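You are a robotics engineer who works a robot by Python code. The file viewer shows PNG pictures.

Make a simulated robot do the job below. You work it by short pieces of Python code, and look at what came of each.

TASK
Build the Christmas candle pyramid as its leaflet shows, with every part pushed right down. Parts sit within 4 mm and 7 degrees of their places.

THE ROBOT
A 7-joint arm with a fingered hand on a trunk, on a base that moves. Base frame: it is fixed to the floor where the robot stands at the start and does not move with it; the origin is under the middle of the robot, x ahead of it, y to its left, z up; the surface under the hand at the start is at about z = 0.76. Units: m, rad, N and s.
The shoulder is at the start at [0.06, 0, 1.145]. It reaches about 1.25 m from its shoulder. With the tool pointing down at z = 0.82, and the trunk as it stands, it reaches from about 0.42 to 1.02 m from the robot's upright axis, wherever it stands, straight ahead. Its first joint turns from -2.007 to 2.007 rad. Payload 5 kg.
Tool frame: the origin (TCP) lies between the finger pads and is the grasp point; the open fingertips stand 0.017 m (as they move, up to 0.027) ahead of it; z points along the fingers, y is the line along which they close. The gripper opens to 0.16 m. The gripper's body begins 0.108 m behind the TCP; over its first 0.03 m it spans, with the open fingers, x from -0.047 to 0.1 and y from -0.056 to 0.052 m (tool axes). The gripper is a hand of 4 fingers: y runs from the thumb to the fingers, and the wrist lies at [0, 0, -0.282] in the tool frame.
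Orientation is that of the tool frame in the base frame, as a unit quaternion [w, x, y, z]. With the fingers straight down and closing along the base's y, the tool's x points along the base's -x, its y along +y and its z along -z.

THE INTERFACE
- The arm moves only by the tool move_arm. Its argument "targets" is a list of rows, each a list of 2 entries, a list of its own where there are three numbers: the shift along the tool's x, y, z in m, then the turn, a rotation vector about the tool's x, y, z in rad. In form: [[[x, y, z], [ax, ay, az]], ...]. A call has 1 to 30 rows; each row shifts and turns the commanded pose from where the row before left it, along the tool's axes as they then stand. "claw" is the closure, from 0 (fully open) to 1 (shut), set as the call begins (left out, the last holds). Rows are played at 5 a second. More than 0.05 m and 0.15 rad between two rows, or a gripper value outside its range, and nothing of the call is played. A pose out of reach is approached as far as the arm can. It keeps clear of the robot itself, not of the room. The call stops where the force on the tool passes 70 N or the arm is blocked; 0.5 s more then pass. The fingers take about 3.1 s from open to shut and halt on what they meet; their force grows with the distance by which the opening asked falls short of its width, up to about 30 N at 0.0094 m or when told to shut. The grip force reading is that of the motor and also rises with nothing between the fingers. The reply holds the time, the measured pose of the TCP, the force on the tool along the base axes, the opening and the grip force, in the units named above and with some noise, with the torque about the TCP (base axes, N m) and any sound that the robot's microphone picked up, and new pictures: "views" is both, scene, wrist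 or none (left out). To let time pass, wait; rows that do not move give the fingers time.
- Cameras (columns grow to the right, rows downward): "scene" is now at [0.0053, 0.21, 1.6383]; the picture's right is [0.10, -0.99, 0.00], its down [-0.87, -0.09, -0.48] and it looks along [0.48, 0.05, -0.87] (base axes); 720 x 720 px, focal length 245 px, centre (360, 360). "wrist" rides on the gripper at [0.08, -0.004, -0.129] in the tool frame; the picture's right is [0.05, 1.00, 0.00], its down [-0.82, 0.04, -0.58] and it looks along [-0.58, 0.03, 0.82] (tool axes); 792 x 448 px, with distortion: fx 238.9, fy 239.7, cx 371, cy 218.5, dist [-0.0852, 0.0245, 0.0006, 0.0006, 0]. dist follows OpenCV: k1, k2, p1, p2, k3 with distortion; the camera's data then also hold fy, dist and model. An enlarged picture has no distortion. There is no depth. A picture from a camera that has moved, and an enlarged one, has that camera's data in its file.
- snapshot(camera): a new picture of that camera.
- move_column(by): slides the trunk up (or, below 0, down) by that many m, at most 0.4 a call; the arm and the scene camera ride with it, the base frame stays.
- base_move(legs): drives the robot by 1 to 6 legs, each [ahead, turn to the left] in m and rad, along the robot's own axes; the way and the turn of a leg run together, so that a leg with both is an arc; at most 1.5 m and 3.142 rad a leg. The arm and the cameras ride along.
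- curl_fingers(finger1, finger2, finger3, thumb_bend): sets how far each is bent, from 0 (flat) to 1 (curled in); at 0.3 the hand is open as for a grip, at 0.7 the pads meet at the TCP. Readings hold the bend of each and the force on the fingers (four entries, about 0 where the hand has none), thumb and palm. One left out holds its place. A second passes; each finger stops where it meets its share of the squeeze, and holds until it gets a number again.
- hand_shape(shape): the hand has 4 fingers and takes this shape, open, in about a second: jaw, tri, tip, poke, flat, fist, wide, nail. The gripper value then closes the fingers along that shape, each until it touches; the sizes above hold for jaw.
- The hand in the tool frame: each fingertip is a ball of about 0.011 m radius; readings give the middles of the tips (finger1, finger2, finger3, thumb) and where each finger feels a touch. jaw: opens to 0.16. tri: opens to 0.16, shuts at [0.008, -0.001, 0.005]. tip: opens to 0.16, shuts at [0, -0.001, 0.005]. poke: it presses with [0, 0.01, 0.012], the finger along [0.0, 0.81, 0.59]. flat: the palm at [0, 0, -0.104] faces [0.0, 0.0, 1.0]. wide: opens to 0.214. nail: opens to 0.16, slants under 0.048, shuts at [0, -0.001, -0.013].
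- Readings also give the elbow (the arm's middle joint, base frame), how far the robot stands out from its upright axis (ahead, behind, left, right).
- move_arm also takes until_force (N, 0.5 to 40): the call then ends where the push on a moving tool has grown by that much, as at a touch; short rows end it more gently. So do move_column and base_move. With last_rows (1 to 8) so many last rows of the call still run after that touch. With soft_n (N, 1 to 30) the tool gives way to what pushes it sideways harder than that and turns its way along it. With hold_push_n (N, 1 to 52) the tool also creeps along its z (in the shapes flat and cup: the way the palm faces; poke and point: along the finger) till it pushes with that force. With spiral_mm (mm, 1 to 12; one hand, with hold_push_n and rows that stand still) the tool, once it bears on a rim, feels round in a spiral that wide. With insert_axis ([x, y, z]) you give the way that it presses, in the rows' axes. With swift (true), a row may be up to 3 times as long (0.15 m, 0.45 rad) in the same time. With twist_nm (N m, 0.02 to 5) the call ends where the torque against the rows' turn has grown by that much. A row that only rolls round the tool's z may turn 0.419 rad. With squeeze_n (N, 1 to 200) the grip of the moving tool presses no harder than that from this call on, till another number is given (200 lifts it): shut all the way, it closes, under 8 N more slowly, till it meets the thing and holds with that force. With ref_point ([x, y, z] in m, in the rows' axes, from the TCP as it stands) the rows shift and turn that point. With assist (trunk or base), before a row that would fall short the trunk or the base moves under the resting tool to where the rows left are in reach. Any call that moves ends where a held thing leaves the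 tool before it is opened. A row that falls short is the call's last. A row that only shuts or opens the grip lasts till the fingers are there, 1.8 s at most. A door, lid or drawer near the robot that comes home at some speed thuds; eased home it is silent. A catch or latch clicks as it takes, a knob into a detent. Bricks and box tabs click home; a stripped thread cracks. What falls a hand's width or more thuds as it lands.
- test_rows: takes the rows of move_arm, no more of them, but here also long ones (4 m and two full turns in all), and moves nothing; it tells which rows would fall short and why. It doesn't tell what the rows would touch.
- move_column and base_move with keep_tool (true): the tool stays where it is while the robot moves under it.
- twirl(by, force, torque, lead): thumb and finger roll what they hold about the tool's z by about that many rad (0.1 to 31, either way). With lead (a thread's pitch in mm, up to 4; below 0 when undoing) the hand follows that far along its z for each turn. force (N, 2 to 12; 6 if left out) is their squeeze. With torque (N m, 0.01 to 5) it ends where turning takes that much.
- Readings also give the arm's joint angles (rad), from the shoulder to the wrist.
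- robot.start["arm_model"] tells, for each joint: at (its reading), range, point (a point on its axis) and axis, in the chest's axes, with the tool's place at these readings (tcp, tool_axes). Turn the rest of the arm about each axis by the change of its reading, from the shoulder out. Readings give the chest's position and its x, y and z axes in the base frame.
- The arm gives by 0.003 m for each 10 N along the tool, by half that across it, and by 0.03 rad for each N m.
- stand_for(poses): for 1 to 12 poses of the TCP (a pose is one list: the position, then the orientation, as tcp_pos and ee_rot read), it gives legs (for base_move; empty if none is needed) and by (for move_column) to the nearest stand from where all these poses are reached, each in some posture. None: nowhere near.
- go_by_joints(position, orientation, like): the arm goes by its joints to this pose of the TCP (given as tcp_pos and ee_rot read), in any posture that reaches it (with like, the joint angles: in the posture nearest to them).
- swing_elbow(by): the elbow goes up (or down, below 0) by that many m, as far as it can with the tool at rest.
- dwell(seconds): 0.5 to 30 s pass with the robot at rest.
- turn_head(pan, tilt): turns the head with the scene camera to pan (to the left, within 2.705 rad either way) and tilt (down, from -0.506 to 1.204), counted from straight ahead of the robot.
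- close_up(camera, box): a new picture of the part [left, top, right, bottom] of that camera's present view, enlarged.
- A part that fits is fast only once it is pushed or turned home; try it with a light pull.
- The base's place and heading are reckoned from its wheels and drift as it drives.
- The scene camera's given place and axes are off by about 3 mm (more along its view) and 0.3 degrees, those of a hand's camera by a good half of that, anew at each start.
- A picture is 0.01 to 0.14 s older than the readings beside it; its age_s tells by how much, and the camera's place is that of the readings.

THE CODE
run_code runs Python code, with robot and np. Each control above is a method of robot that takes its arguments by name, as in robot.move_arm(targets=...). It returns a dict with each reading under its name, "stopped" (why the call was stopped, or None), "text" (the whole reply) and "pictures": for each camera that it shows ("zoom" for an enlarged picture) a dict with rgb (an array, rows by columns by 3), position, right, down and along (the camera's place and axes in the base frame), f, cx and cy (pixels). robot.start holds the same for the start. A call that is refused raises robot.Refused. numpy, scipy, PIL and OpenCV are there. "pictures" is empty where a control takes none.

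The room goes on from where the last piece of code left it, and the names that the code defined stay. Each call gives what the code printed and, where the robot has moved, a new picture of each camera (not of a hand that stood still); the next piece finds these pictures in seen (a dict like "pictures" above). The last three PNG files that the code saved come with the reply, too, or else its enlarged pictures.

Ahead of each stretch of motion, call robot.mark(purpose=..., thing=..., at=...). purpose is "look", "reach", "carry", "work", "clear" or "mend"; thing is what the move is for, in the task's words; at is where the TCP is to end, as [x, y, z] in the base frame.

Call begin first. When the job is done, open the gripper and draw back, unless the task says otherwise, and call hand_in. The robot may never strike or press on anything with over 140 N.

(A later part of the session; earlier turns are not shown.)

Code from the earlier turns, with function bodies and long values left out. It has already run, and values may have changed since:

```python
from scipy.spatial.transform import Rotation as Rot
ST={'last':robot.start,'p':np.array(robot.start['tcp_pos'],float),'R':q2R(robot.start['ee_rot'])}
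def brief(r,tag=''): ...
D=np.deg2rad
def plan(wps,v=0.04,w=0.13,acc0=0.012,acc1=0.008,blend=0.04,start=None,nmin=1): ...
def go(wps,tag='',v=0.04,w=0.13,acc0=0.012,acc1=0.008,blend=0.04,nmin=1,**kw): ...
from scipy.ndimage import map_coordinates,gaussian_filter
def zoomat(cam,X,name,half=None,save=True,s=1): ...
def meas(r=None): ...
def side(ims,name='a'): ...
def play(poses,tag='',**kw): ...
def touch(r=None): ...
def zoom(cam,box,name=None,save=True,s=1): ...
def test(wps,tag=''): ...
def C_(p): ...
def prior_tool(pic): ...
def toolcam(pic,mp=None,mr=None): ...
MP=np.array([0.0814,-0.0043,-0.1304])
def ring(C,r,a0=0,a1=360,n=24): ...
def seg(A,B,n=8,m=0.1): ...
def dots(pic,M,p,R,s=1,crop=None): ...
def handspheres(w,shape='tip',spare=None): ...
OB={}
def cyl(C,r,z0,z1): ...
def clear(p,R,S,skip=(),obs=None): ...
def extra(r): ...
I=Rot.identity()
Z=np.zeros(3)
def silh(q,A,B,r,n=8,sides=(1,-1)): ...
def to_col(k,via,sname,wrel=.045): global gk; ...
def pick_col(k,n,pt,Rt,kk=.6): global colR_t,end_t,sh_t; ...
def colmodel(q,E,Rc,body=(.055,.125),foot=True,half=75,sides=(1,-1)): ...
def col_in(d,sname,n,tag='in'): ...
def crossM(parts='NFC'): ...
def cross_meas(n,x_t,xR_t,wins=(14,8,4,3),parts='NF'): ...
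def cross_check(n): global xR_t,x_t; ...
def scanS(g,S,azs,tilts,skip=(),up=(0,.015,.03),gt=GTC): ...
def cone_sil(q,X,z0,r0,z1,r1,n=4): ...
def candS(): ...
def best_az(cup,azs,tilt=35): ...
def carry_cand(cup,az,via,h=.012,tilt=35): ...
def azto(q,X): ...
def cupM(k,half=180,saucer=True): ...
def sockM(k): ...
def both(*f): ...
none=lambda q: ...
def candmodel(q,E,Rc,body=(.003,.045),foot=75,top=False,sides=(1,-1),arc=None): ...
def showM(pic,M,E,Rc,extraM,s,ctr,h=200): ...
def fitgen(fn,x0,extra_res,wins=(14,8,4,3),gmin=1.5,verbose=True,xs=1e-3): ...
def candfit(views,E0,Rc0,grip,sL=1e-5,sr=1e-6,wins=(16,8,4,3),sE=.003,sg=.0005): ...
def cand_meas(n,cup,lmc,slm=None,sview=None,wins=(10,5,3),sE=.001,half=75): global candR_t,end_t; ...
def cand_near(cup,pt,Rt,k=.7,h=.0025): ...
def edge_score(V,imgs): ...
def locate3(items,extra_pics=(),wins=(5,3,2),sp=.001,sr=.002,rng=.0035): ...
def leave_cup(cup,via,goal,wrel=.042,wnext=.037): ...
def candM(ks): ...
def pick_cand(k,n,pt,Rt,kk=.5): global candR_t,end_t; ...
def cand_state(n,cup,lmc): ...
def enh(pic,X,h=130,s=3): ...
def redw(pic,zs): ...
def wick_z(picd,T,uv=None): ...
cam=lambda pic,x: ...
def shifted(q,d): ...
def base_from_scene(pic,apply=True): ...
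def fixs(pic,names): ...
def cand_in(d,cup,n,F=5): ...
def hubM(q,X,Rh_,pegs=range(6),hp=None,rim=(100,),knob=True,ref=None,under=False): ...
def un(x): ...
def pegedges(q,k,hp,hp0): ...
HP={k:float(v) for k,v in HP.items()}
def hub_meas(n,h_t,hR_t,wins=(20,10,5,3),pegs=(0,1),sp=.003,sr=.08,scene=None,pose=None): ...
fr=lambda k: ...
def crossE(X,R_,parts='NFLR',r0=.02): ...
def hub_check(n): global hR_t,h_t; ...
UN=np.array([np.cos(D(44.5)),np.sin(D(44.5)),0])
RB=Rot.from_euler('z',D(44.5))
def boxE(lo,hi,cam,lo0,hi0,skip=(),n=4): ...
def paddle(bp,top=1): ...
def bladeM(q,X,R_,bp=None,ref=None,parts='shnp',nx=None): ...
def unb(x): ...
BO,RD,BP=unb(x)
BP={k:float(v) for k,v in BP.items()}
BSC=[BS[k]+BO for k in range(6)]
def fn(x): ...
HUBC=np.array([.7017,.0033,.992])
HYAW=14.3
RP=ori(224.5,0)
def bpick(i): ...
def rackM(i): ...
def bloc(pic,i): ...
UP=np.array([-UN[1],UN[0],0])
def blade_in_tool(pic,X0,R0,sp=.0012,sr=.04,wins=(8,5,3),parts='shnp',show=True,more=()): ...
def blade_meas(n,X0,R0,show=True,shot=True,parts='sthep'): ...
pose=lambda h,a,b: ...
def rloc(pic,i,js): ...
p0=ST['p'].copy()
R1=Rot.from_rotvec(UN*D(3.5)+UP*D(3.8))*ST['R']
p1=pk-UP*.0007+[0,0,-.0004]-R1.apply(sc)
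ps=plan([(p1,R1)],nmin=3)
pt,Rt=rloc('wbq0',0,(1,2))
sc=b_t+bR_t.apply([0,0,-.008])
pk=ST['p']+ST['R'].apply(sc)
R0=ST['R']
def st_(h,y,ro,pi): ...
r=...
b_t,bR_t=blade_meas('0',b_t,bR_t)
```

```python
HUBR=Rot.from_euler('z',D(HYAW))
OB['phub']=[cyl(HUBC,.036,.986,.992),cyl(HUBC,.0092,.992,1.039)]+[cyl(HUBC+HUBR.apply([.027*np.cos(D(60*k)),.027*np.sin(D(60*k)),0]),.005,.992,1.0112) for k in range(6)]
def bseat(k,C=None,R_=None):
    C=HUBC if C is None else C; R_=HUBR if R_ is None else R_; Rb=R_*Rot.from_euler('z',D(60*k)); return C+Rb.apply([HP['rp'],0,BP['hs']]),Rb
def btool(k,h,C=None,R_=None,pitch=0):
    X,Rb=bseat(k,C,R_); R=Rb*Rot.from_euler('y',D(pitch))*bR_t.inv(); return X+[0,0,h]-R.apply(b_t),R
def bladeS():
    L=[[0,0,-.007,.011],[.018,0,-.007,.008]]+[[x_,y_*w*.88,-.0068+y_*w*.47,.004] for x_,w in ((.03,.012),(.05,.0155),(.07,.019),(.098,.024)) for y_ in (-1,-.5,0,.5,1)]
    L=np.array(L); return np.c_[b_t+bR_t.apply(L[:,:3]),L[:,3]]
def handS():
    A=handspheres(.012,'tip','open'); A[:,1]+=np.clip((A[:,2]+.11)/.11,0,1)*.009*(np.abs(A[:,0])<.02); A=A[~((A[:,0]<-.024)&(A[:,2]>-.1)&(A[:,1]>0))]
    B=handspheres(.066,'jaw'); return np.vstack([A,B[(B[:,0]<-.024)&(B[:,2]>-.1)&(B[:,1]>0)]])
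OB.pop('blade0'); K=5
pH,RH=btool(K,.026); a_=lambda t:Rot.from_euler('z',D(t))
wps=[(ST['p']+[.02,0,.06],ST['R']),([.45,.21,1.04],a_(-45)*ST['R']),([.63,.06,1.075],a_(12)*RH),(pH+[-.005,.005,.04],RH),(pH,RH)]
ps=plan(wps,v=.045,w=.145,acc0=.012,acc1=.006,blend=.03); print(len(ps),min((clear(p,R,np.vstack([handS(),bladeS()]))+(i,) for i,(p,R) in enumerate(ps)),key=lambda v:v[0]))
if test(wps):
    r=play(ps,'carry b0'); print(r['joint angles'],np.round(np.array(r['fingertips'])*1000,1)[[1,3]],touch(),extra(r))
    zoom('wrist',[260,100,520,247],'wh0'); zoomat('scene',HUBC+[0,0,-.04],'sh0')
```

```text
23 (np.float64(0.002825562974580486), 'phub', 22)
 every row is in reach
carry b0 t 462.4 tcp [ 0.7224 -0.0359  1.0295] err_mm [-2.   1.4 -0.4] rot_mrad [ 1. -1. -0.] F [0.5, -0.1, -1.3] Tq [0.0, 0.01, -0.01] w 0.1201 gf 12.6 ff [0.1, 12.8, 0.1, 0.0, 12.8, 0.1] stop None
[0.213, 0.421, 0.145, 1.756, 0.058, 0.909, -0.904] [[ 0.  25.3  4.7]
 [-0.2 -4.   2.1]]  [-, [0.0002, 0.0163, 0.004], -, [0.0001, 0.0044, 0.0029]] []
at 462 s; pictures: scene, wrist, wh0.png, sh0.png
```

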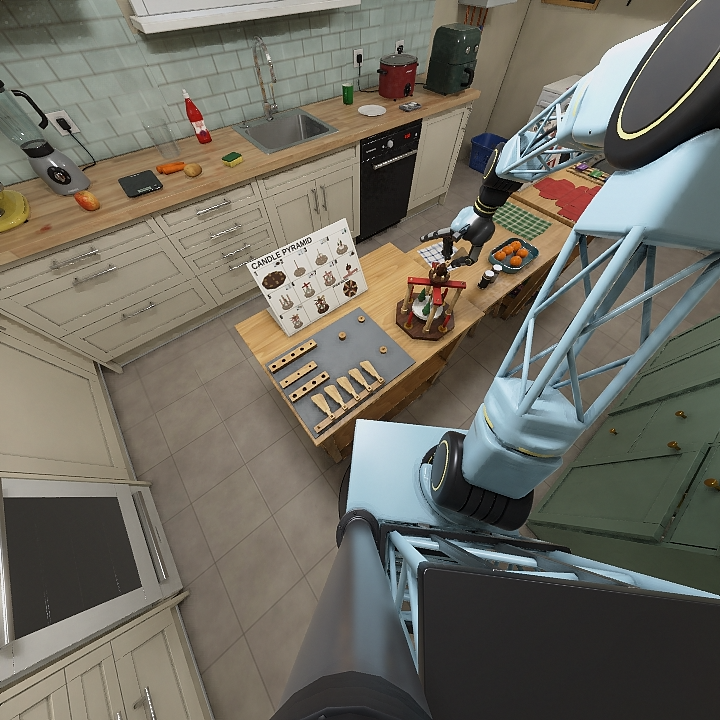

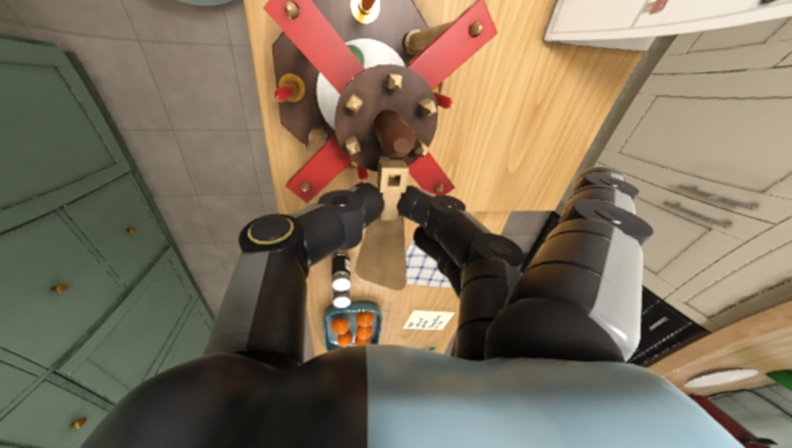

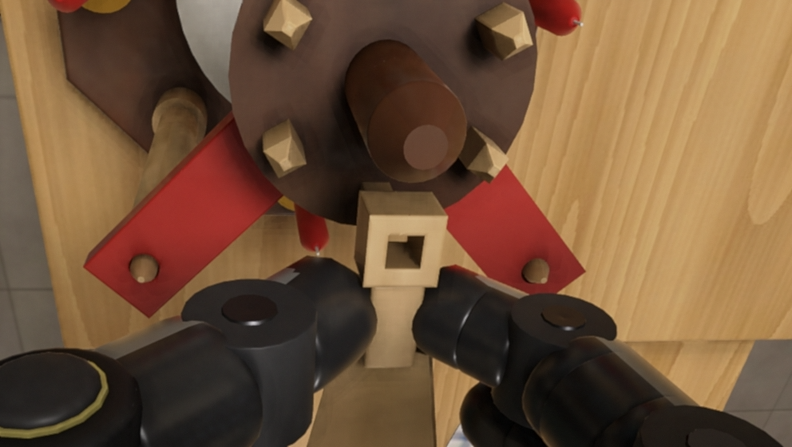

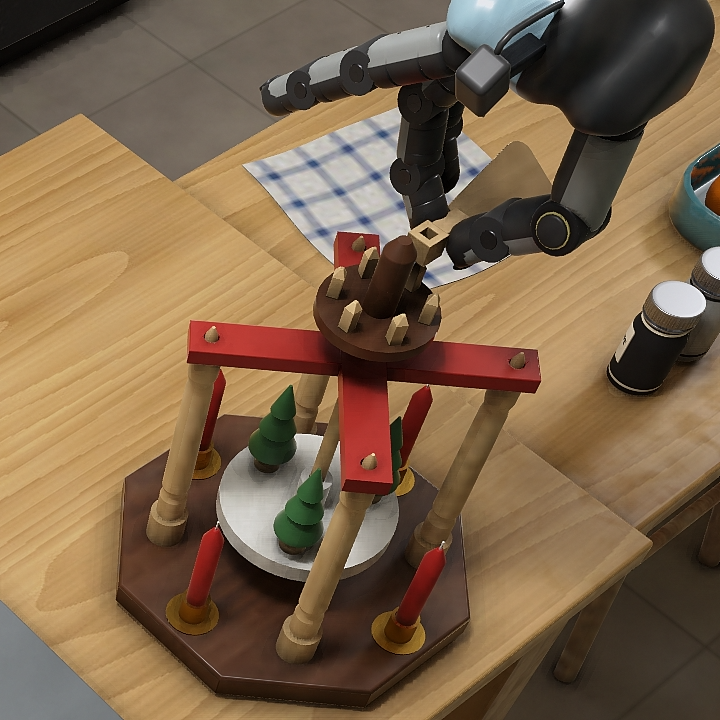

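```python
def pegE(k,cam):
    Rk=Rot.from_euler('z',D(60*k)); o=np.array([HP['rp'],0,0]); cm=Rk.inv().apply(cam)-o
    sq=[(1,1),(-1,1),(-1,-1),(1,-1)]; V=[[np.array([a*w,b*w,z]) for a,b in sq] for w,z in((HP['hw'],0),(HP['hw'],HP['z1']),(HP['tw'],HP['z2']))]
    fr=lambda l,i:np.cross(V[l][(i+1)%4]-V[l][i%4],V[l+1][i%4]-V[l][i%4])@(cm-V[l][i%4])>0
    E=[]
    for i in range(4):
        j=(i+1)%4
        if fr(0,i): E.append(seg(V[0][i],V[0][j],3,.2))
        if fr(0,i)!=fr(1,i): E.append(seg(V[1][i],V[1][j],3,.2))
        if fr(0,i)!=fr(0,i-1): E.append(seg(V[0][i],V[1][i],3,.2))
        if fr(1,i)!=fr(1,i-1): E.append(seg(V[1][i],V[2][i],2,.25))
    return [(Rk.apply(m[0]+o),Rk.apply(m[1])) for m in E]
def sd_blade(Y):
    def bx(Y,lo,hi): lo,hi=np.array(lo),np.array(hi); return (np.abs(Y-(lo+hi)/2)-(hi-lo)/2).max(-1)
    d=np.minimum(bx(Y,[-.008,-.008,-.014],[.008,.008,0]),bx(Y,[0,-.006,-.0125],[.0297,.006,-.0016]))
    cs,sn=np.cos(BP['ph']),np.sin(BP['ph']); z=Y[...,2]-BP['zp']; u=Y[...,1]*cs+z*sn; w=-Y[...,1]*sn+z*cs
    return np.minimum(d,np.max([np.abs(w)-.0016,np.abs(u)-(.011+(Y[...,0]-.026)*.1875),.026-Y[...,0],Y[...,0]-.1],0))
PLACED={}
def bfr(k): Rk=Rot.from_euler('z',D(60*k)); return Rk.apply([HP['rp'],0,BP['hs']]),Rk*Rot.from_euler('y',D(2.5))
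def visible(M,cam,occ,mar=.0007):
    out=[]; s=np.r_[np.arange(.003,.06,.001),np.arange(.06,.13,.004)]
    for X,T in M:
        d=cam-X; d/=np.linalg.norm(d,axis=1)[:,None]; Y=X[:,None]+d[:,None]*s[None,:,None]; ok=np.ones(len(X),bool)
        for f,m_ in occ: ok&=f(Y.reshape(-1,3)).reshape(Y.shape[:2]).min(1)>m_
        if ok.any(): out.append((X[ok],T[ok]))
    return out
def hubE(cam,tool_h,held=None,placed=True):
    """edges in the hub frame; cam in the hub frame; tool_h=(p,R) tool pose in the hub frame"""
    tp,tR=tool_h; HS=handS(); HS=HS[HS[:,2]>-.1]; Sx=tp+tR.apply(HS[:,:3]); tree=cKDTree(Sx)
    def hand(Y): d,i=tree.query(Y); return d-HS[i,3]
    knob=lambda Y:np.maximum(np.hypot(Y[:,0],Y[:,1])-np.interp(Y[:,2],[0,HP['k1'],HP['k2']],[HP['kr'],HP['kr'],HP['kt']]),Y[:,2]-HP['k2'])
    def pegs(ks): return lambda Y:np.min([np.maximum(np.abs(Rot.from_euler('z',-D(60*k)).apply(Y)[:,:2]-[HP['rp'],0]).max(1)-.0035,Y[:,2]-.017) for k in ks],0)
    ob=lambda k:(lambda Y:sd_blade(bfr(k)[1].inv().apply(Y-bfr(k)[0])),.0007)
    occ=[(hand,.002)]+([(lambda Y:sd_blade((tR*held[1]).inv().apply(Y-tp-tR.apply(held[0]))),.0012)] if held else [])
    pl=list(PLACED); allb=[ob(k) for k in pl]; a=np.rad2deg(np.arctan2(cam[1],cam[0])); M=[]
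    for k in range(6):
        if k not in pl: M+=visible(pegE(k,cam),cam,occ+allb+[(knob,.001),(pegs([j for j in range(6) if j!=k]),.0005)])
        elif placed: M+=visible(bladeM(dict(position=cam),*bfr(k),parts='sth'),cam,occ+[ob(j) for j in pl if j!=k]+[(knob,.001)])
    far=np.hypot(*cam[:2])>.1
    rim=[ring([0,0,0],HP['R'],a+95,a+265,24),ring([0,0,-HP['th']],HP['R'],a-80,a+80,24)] if far else [ring([0,0,0],HP['R'],0,360,60)]
    M+=visible(rim,cam,occ+allb+[(knob,.001),(pegs(range(6)),.001)])
    M+=visible(silh(dict(position=cam),[0,0,.008],[0,0,.036],HP['kr'],6),cam,occ+allb+[(pegs(range(6)),.001)])
    return M
from scipy.spatial import cKDTree
tf=lambda M,X,R_:[(X+R_.apply(m[0]),R_.apply(m[1])) for m in M]
def hub_fit(n,held=True,rng=.004,yr=6,box=(270,45,500,175),shot=True,show=True):
    if shot: zoom('wrist',box,'wh%s'%n,save=False)
    p,R=prior_tool('wh%s'%n); p=p+[.0005,.0008,0]; q=toolcam('wh%s'%n); X0=R.inv().apply(HUBC-p); R0=R.inv()*HUBR
    M=hubE(R0.inv().apply(MP-X0),(R0.inv().apply(-X0),R0.inv()),(b_t,bR_t) if held else None); M=[(np.vstack([m[0] for m in M]),np.vstack([m[1] for m in M]))]
    img=[gaussian_filter(q['rgb'].astype(float),(1.2,1.2,0))]; g_=np.arange(-rng,rng+1e-9,.0005)
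    b=max((edge_score([(q,tf(M,X0+[a,b_,0],R0*a_(y)))],img),a,b_,y) for a in g_ for b_ in g_ for y in np.arange(-yr,yr+.1,1.5))
    X1=X0+[b[1],b[2],0]; R1=R0*a_(b[3]); M=hubE(R1.inv().apply(MP-X1),(R1.inv().apply(-X1),R1.inv()),(b_t,bR_t) if held else None); M=[(np.vstack([m[0] for m in M]),np.vstack([m[1] for m in M]))]
    u=lambda x:(X1+x[:3],R1*Rot.from_rotvec(x[3:]))
    x=fitgen(lambda x:[(q,tf(M,*u(x)))],np.zeros(6),lambda x:np.r_[(X1+x[:3]-X0)/.002,x[3:5]/.012,x[5]/.1]*1.5,(7,5,3),gmin=1.0); X,R_=u(x)
    print('hub by reading',np.round(p+R.apply(X),4),'tilt/yaw',np.round(np.rad2deg((R*R_).as_rotvec()),1))
    if show: side([dots(q,tf(M,X,R_),Z,I,s=2)],'c')
    return X,R_
def boff(k,h_t,hR_t):
    X,Rb=bseat(k,h_t,hR_t); bot=b_t+bR_t.apply([0,0,-BP['hs']]); d=Rb.inv().apply(bot-X)+[0,0,BP['hs']]; e=np.rad2deg((Rb.inv()*bR_t).as_rotvec())
    print('socket bottom from seat (radial,tang,up)',np.round(d*1000,1),'roll,pitch,yaw',np.round(e,1)); return d,e
b_t,bR_t=blade_meas('0',b_t,bR_t); h_t,hR_t=hub_fit('0'); d,e=boff(K,h_t,hR_t)
```

```text
fit n [87, 68] med px [0.16, 0.29]
blade in tool [17.5 12.7 -0.2] roll,pitch,yaw [-6.7 -2.1 -0.9]
 finger in blade [17.1 13.4 -4. ] thumb [ 17.8 -16.   -4.8] touch [None, array([17.1,  4.4, -4.3]), None, array([17.3, -7.6, -4.6])]
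fit n [149] med px [0.26]
hub by reading [0.7026 0.0039 0.9923] tilt/yaw [ 1.  -0.5 14.3]
socket bottom from seat (radial,tang,up) [-2.6  0.2 25.1] roll,pitch,yaw [-1.  -1.3 -0.1]
at 462 s; pictures: a.png, c.png
```

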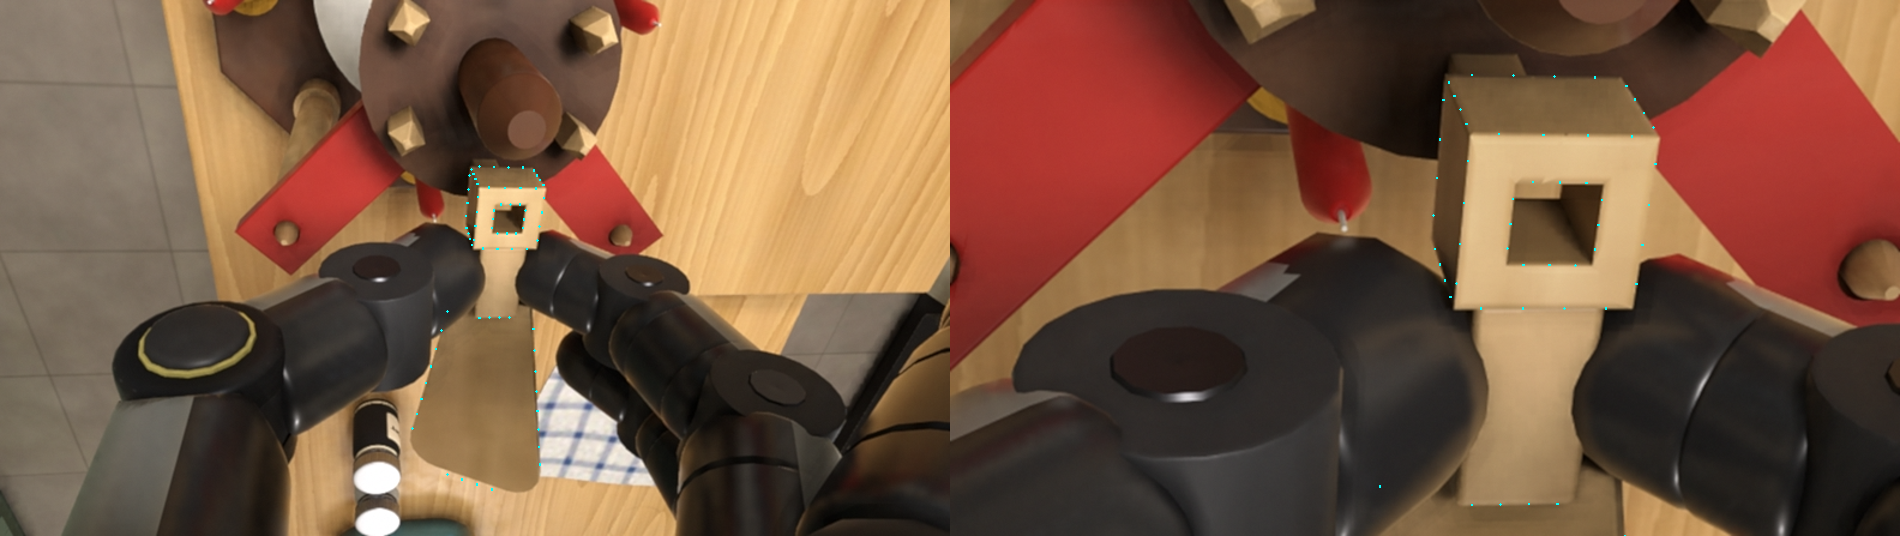

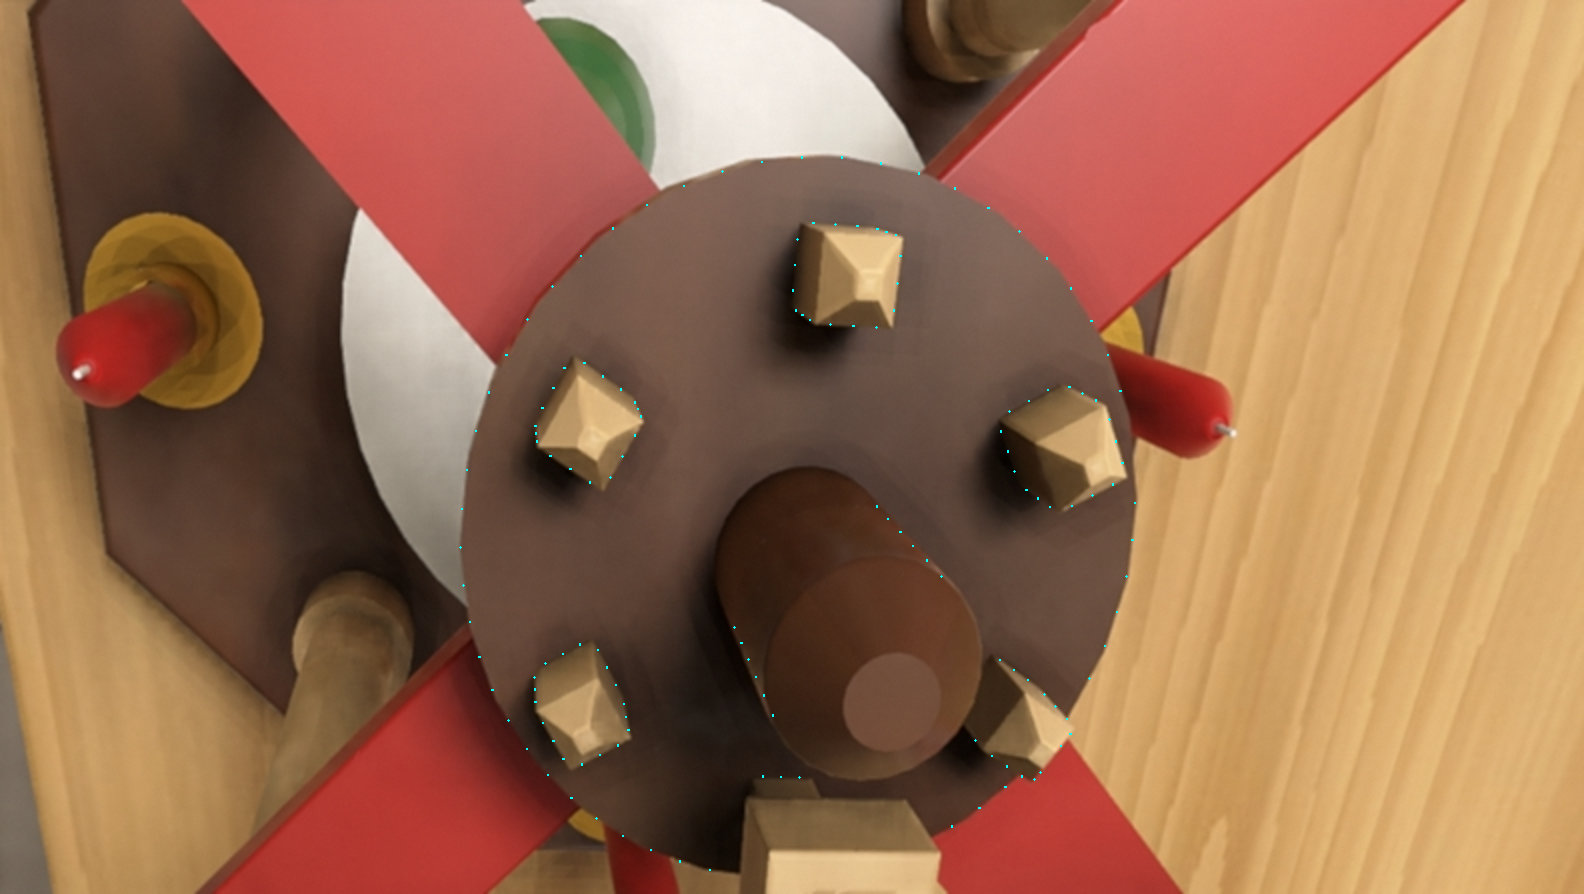

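```python
def scene_check(n,shot=True,held=True,s=3):
    global HUBW
    if shot: zoomat('scene',HUBC+[0,0,-.03],'sh%s'%n,save=False)
    q=C_('sh%s'%n); p,R=meas(); Rw=R*hR_t; Xw=HUBC
    th=(hR_t.inv().apply(-h_t),hR_t.inv()); M=hubE(Rw.inv().apply(q['position']-Xw),th,(b_t,bR_t) if held else None); M=tf([(np.vstack([m[0] for m in M]),np.vstack([m[1] for m in M]))],Xw,Rw)
    img=[gaussian_filter(q['rgb'].astype(float),(1,1,0))]; b=max((edge_score([(shifted(q,(a,b_)),M)],img),a,b_) for a in range(-8,9) for b_ in range(-8,9))
    x=fitgen(lambda x:[(shifted(q,x*1000),M)],np.array(b[1:])/1000,lambda x:x*0,(6,4,3),gmin=1.0); q2=shifted(q,x*1000); print('scene shift px',np.round(x*1000,1))
    if held:
        Xb=Xw+Rw.apply(hR_t.inv().apply(b_t-h_t)); Rb=Rw*hR_t.inv()*bR_t; Mb=bladeM(q2,Xb,Rb,parts='th'); M=M+bladeM(q2,Xb,Rb,parts='sthp')
        y=fitgen(lambda y:[(shifted(q2,y*1000),Mb)],np.zeros(2),lambda y:y/.005,(8,5,3),gmin=1.0); print('socket off by px',np.round(y*1000,1),'mm/px',round(1000*np.linalg.norm(Xb-q['position'])/q['f'],2))
    side([dots(q2,M,Z,I,s=s,crop=(HUBC+[0,0,.02],450))],'d')
scene_check('0',shot=False)
def bmove(k,d,e,h,pitch=-1.,gain=1.):
    X,Rb=bseat(k,h_t,hR_t); Rw=ST['R']*Rb; bot=b_t+bR_t.apply([0,0,-BP['hs']]); B=ST['p']+ST['R'].apply(bot)
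    R1=Rot.from_rotvec(Rw.apply(-D(e-np.array([0,pitch,0]))))*ST['R']
    return [(B+Rw.apply([-d[0]*gain,-d[1]*gain,h_-d[2]])-R1.apply(bot),R1) for h_ in np.atleast_1d(h)]
r=go(bmove(K,d,e,.021),'near',nmin=3)
b_t,bR_t=blade_meas('0',b_t,bR_t,show=False); h_t,hR_t=hub_fit('0'); d,e=boff(K,h_t,hR_t)
```

```text
fit n [134] med px [0.26]
scene shift px [-0.4  0.4]
fit n [28] med px [0.16]
socket off by px [-0.3  0.3] mm/px 0.63
near t 463.3 tcp [ 0.7229 -0.0387  1.0236] err_mm [-3.1  0.7 -1.9] rot_mrad [-6.  0. -3.] F [-0.1, -0.8, -0.1] Tq [0.03, 0.01, 0.0] w 0.1201 gf 12.6 ff [0.0, 12.9, 0.0, 0.1, 12.8, 0.1] stop None
fit n [87, 68] med px [0.18, 0.28]
blade in tool [17.5 12.7 -0.1] roll,pitch,yaw [-6.7 -2.2 -0.9]
 finger in blade [17.1 13.4 -3.9] thumb [ 17.8 -16.   -4.8] touch [None, array([17.4,  5. , -4.3]), None, array([18. , -6.9, -4.8])]
fit n [146] med px [0.25]
hub by reading [0.7022 0.0031 0.9922] tilt/yaw [ 0.9 -0.4 14.3]
socket bottom from seat (radial,tang,up) [ 0.3 -0.5 19.8] roll,pitch,yaw [-0.3 -1.2 -0.1]
at 463 s; pictures: scene, wrist, d.png, c.png
```

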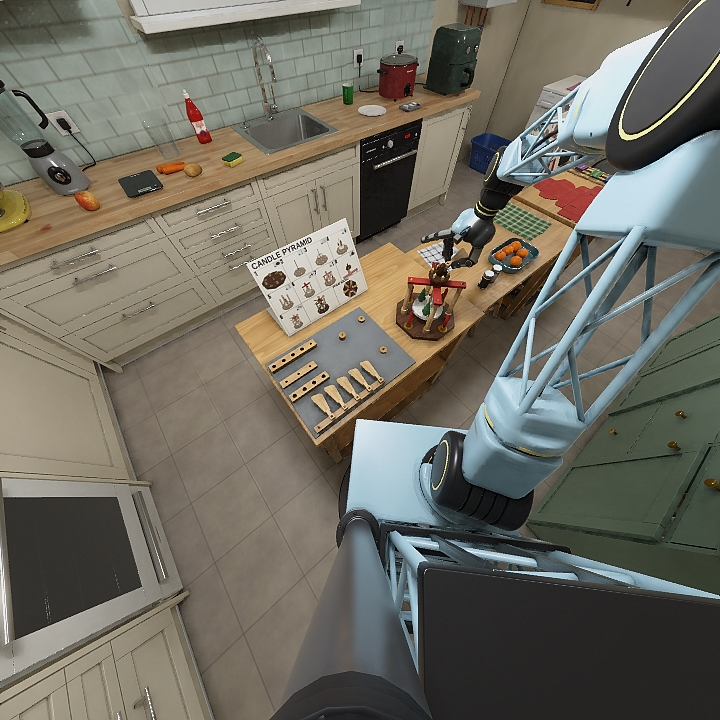

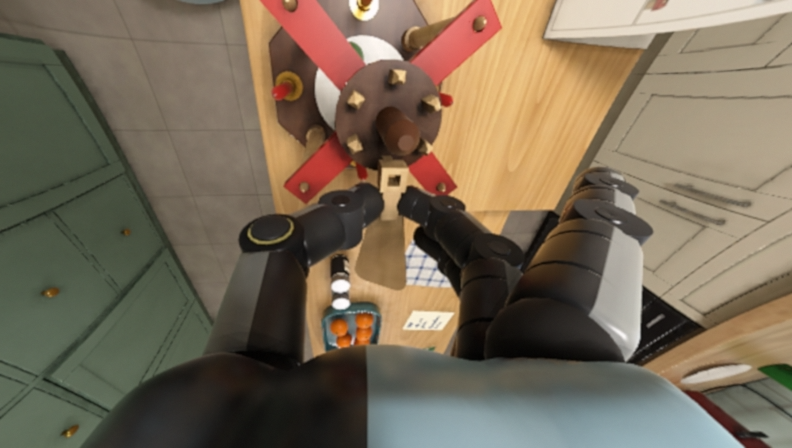

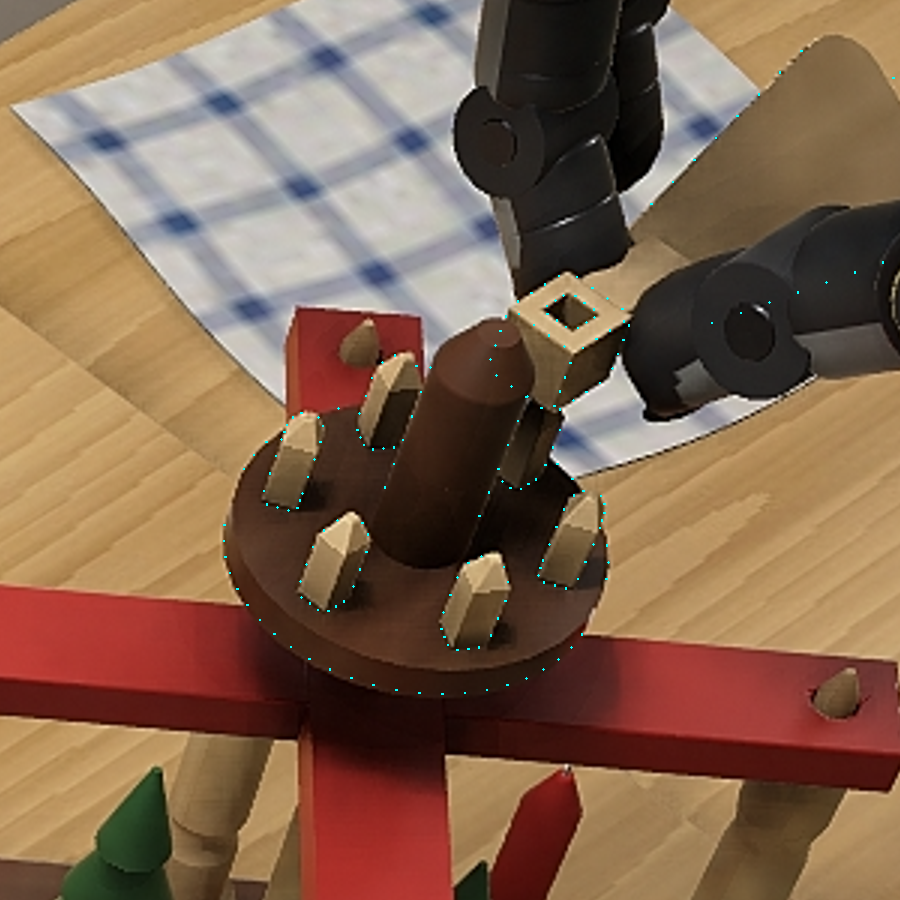

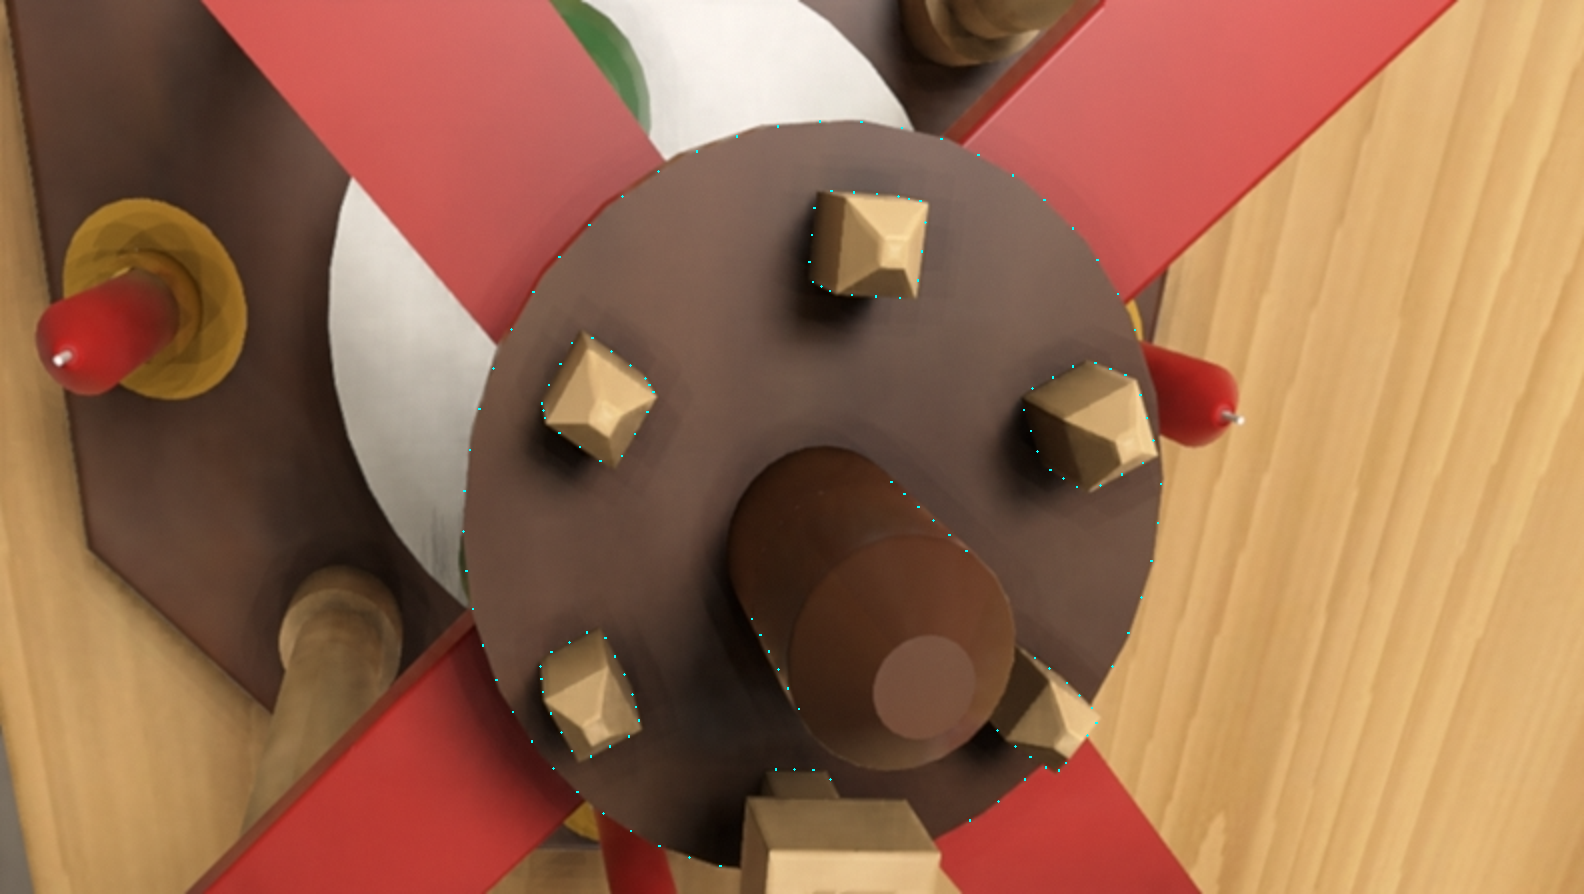

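```python
r=play(bmove(K,d,e,[.018,.0155,.013,.0105,.008,.0055,.003,.001,-.001,-.002]),'onto peg',until_force=3); print(extra(r),touch())
b_t,bR_t=blade_meas('0',b_t,bR_t); h_t,hR_t=hub_fit('0'); d,e=boff(K,h_t,hR_t); scene_check('0')
```

```text
onto peg t 465.6 tcp [ 0.7244 -0.036   1.0023] err_mm [-1.9  2.4 -1.2] rot_mrad [-4. -0. -5.] F [-0.3, -0.3, 2.1] Tq [0.01, -0.01, 0.0] w 0.1199 gf 13.3 ff [0.0, 13.3, 0.0, 0.0, 13.3, 0.1] stop None
[]  [-, [-0.0003, 0.0169, 0.0036], -, [-0.0003, 0.0055, 0.0032]]
fit n [84, 65] med px [0.16, 0.24]
blade in tool [17.4 12.7 -0.7] roll,pitch,yaw [-7.  -0.9 -0.8]
 finger in blade [17.2 13.4 -4.1] thumb [ 17.8 -16.   -5.1] touch [None, array([17.6,  4.9, -4.1]), None, array([17.7, -6.5, -5. ])]
fit n [133] med px [0.25]
hub by reading [0.7024 0.0051 0.9913] tilt/yaw [ 1.2  0.2 14.4]
socket bottom from seat (radial,tang,up) [-0.3  0.1  0.5] roll,pitch,yaw [ 0.3 -0.2  0. ]
fit n [126] med px [0.27]
scene shift px [-1.7  0.3]
fit n [24] med px [0.39]
socket off by px [-0.3  0.6] mm/px 0.64
at 466 s; pictures: scene, wrist, a.png, c.png, d.png
```

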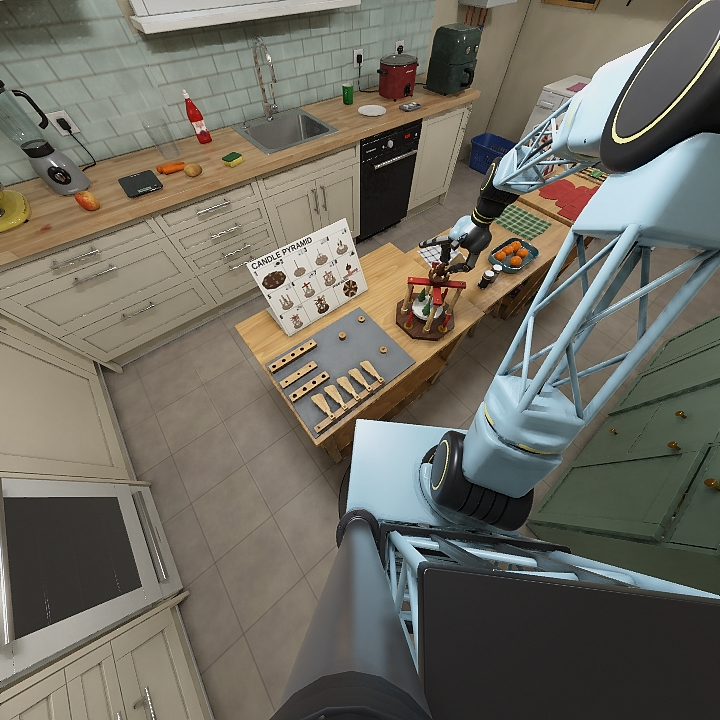

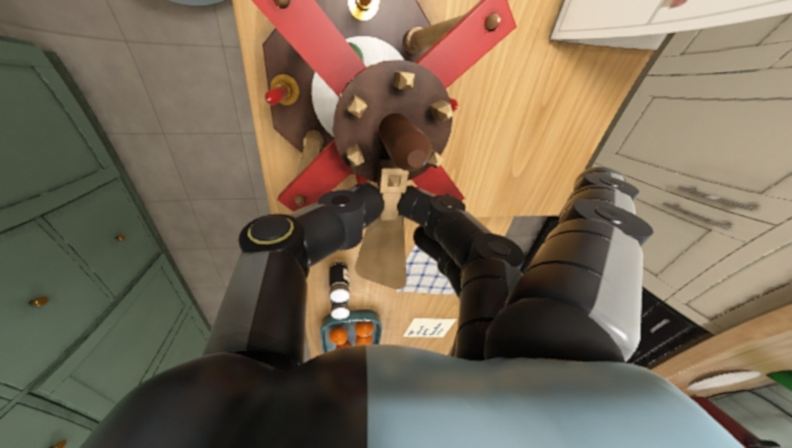

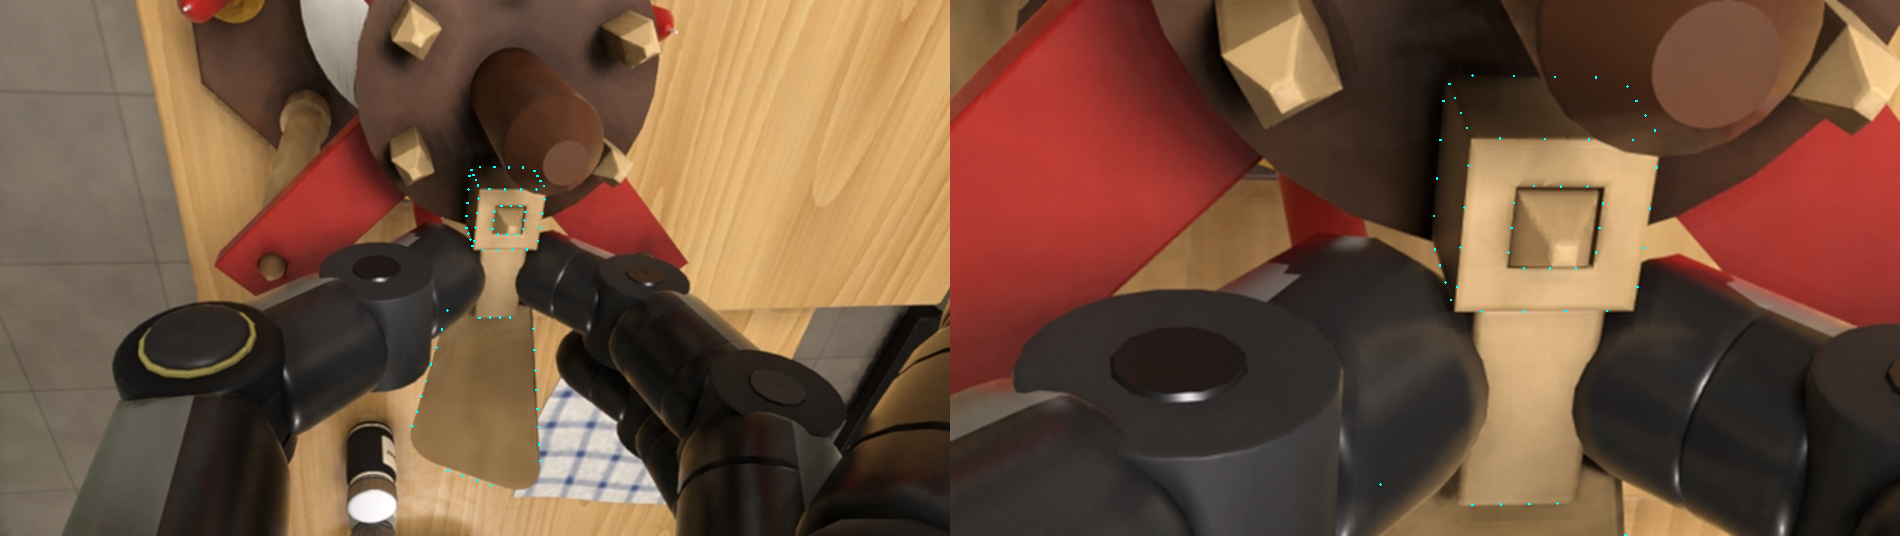

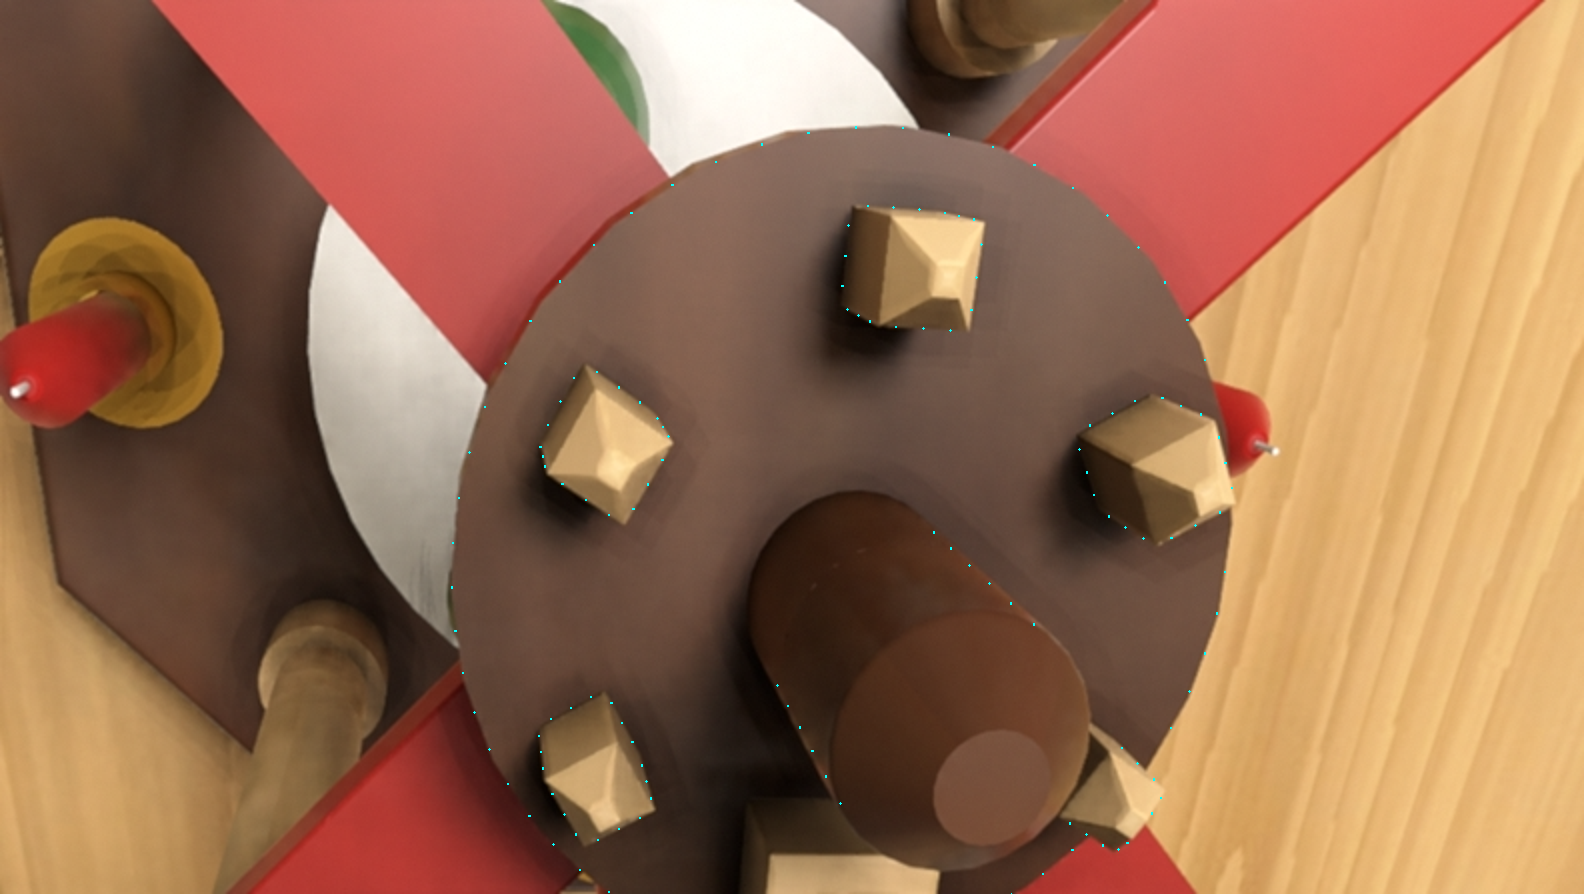

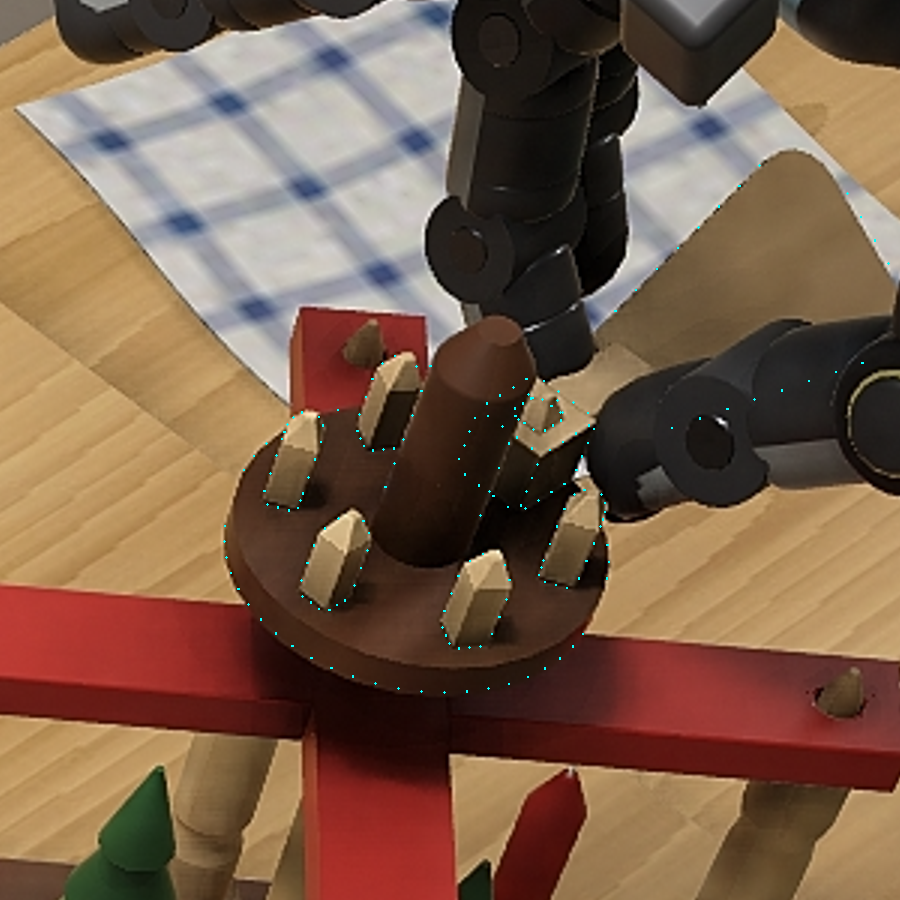

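```python
robot.mark(purpose='clear',thing='blade',at=(ST['p']+[0,0,.05]).round(3).tolist())
r=robot.curl_fingers(finger2=.595,thumb_bend=.665); brief(r,'release'); print(r['bend'],np.round(np.array(r['fingertips'])*1000,1)[[1,3]],touch())
PLACED[5]=True
h_t,hR_t=hub_fit('0r',held=False)
BSC0=[b.copy() for b in BSC]; RB0,RD0=RB,RD
def rack_scene(pic,js):
    q=shifted(C_(pic),(-.4,.5)); c0=np.mean(BSC,0)
    u=lambda x:([c0+[x[0],x[1],0]+a_(np.rad2deg(x[2])).apply(b-c0) for b in BSC],a_(np.rad2deg(x[2]))*RD)
    f=lambda x:[(q,sum([bladeM(q,u(x)[0][j],u(x)[1],ref=(BSC[j],RD,BP),parts='sh') for j in js],[]))]
    img=[gaussian_filter(q['rgb'].astype(float),(1,1,0))]; g_=np.arange(-.007,.0071,.001)
    b=max((edge_score(f(np.array([a,b_,0])),img),a,b_) for a in g_ for b_ in g_)
    x=fitgen(f,[b[1],b[2],0],lambda x:x/[.01,.01,.03],(10,6,4)); print('rack shift mm',np.round(x[:2]*1000,1),'yaw',round(np.rad2deg(x[2]),2)); side([dots(q,f(x)[0][1],Z,I,s=1.5)],'b'); return u(x)
zoomat('scene',BSC[3]+UN*.02,'srk',save=False); rack_scene('sbl',range(1,6)); nb=rack_scene('srk',range(1,6))
```

```text
release t 466.7 tcp [ 0.7244 -0.0359  1.002 ] err_mm [-1.9  2.5 -1.5] rot_mrad [-4. -0. -5.] F [0.0, -0.2, 0.1] Tq [-0.01, 0.0, 0.01] w 0.1357 gf 0.1 ff [0.0, 0.2, 0.1, 0.0, 0.0, 0.0] stop None
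[0.0, 0.59, 0.54, 0.66] [[  0.8  32.4   5.9]
 [  0.1 -19.4   3.6]] None
fit n [137] med px [0.26]
hub by reading [0.7043 0.0028 0.9917] tilt/yaw [ 1.8  0.6 14.2]
fit n [236] med px [0.24]
rack shift mm [ 0.2 -0.1] yaw -0.02
fit n [235] med px [0.25]
rack shift mm [-4.2  2.1] yaw -0.27
at 467 s; pictures: scene, wrist, c.png, b.png
```

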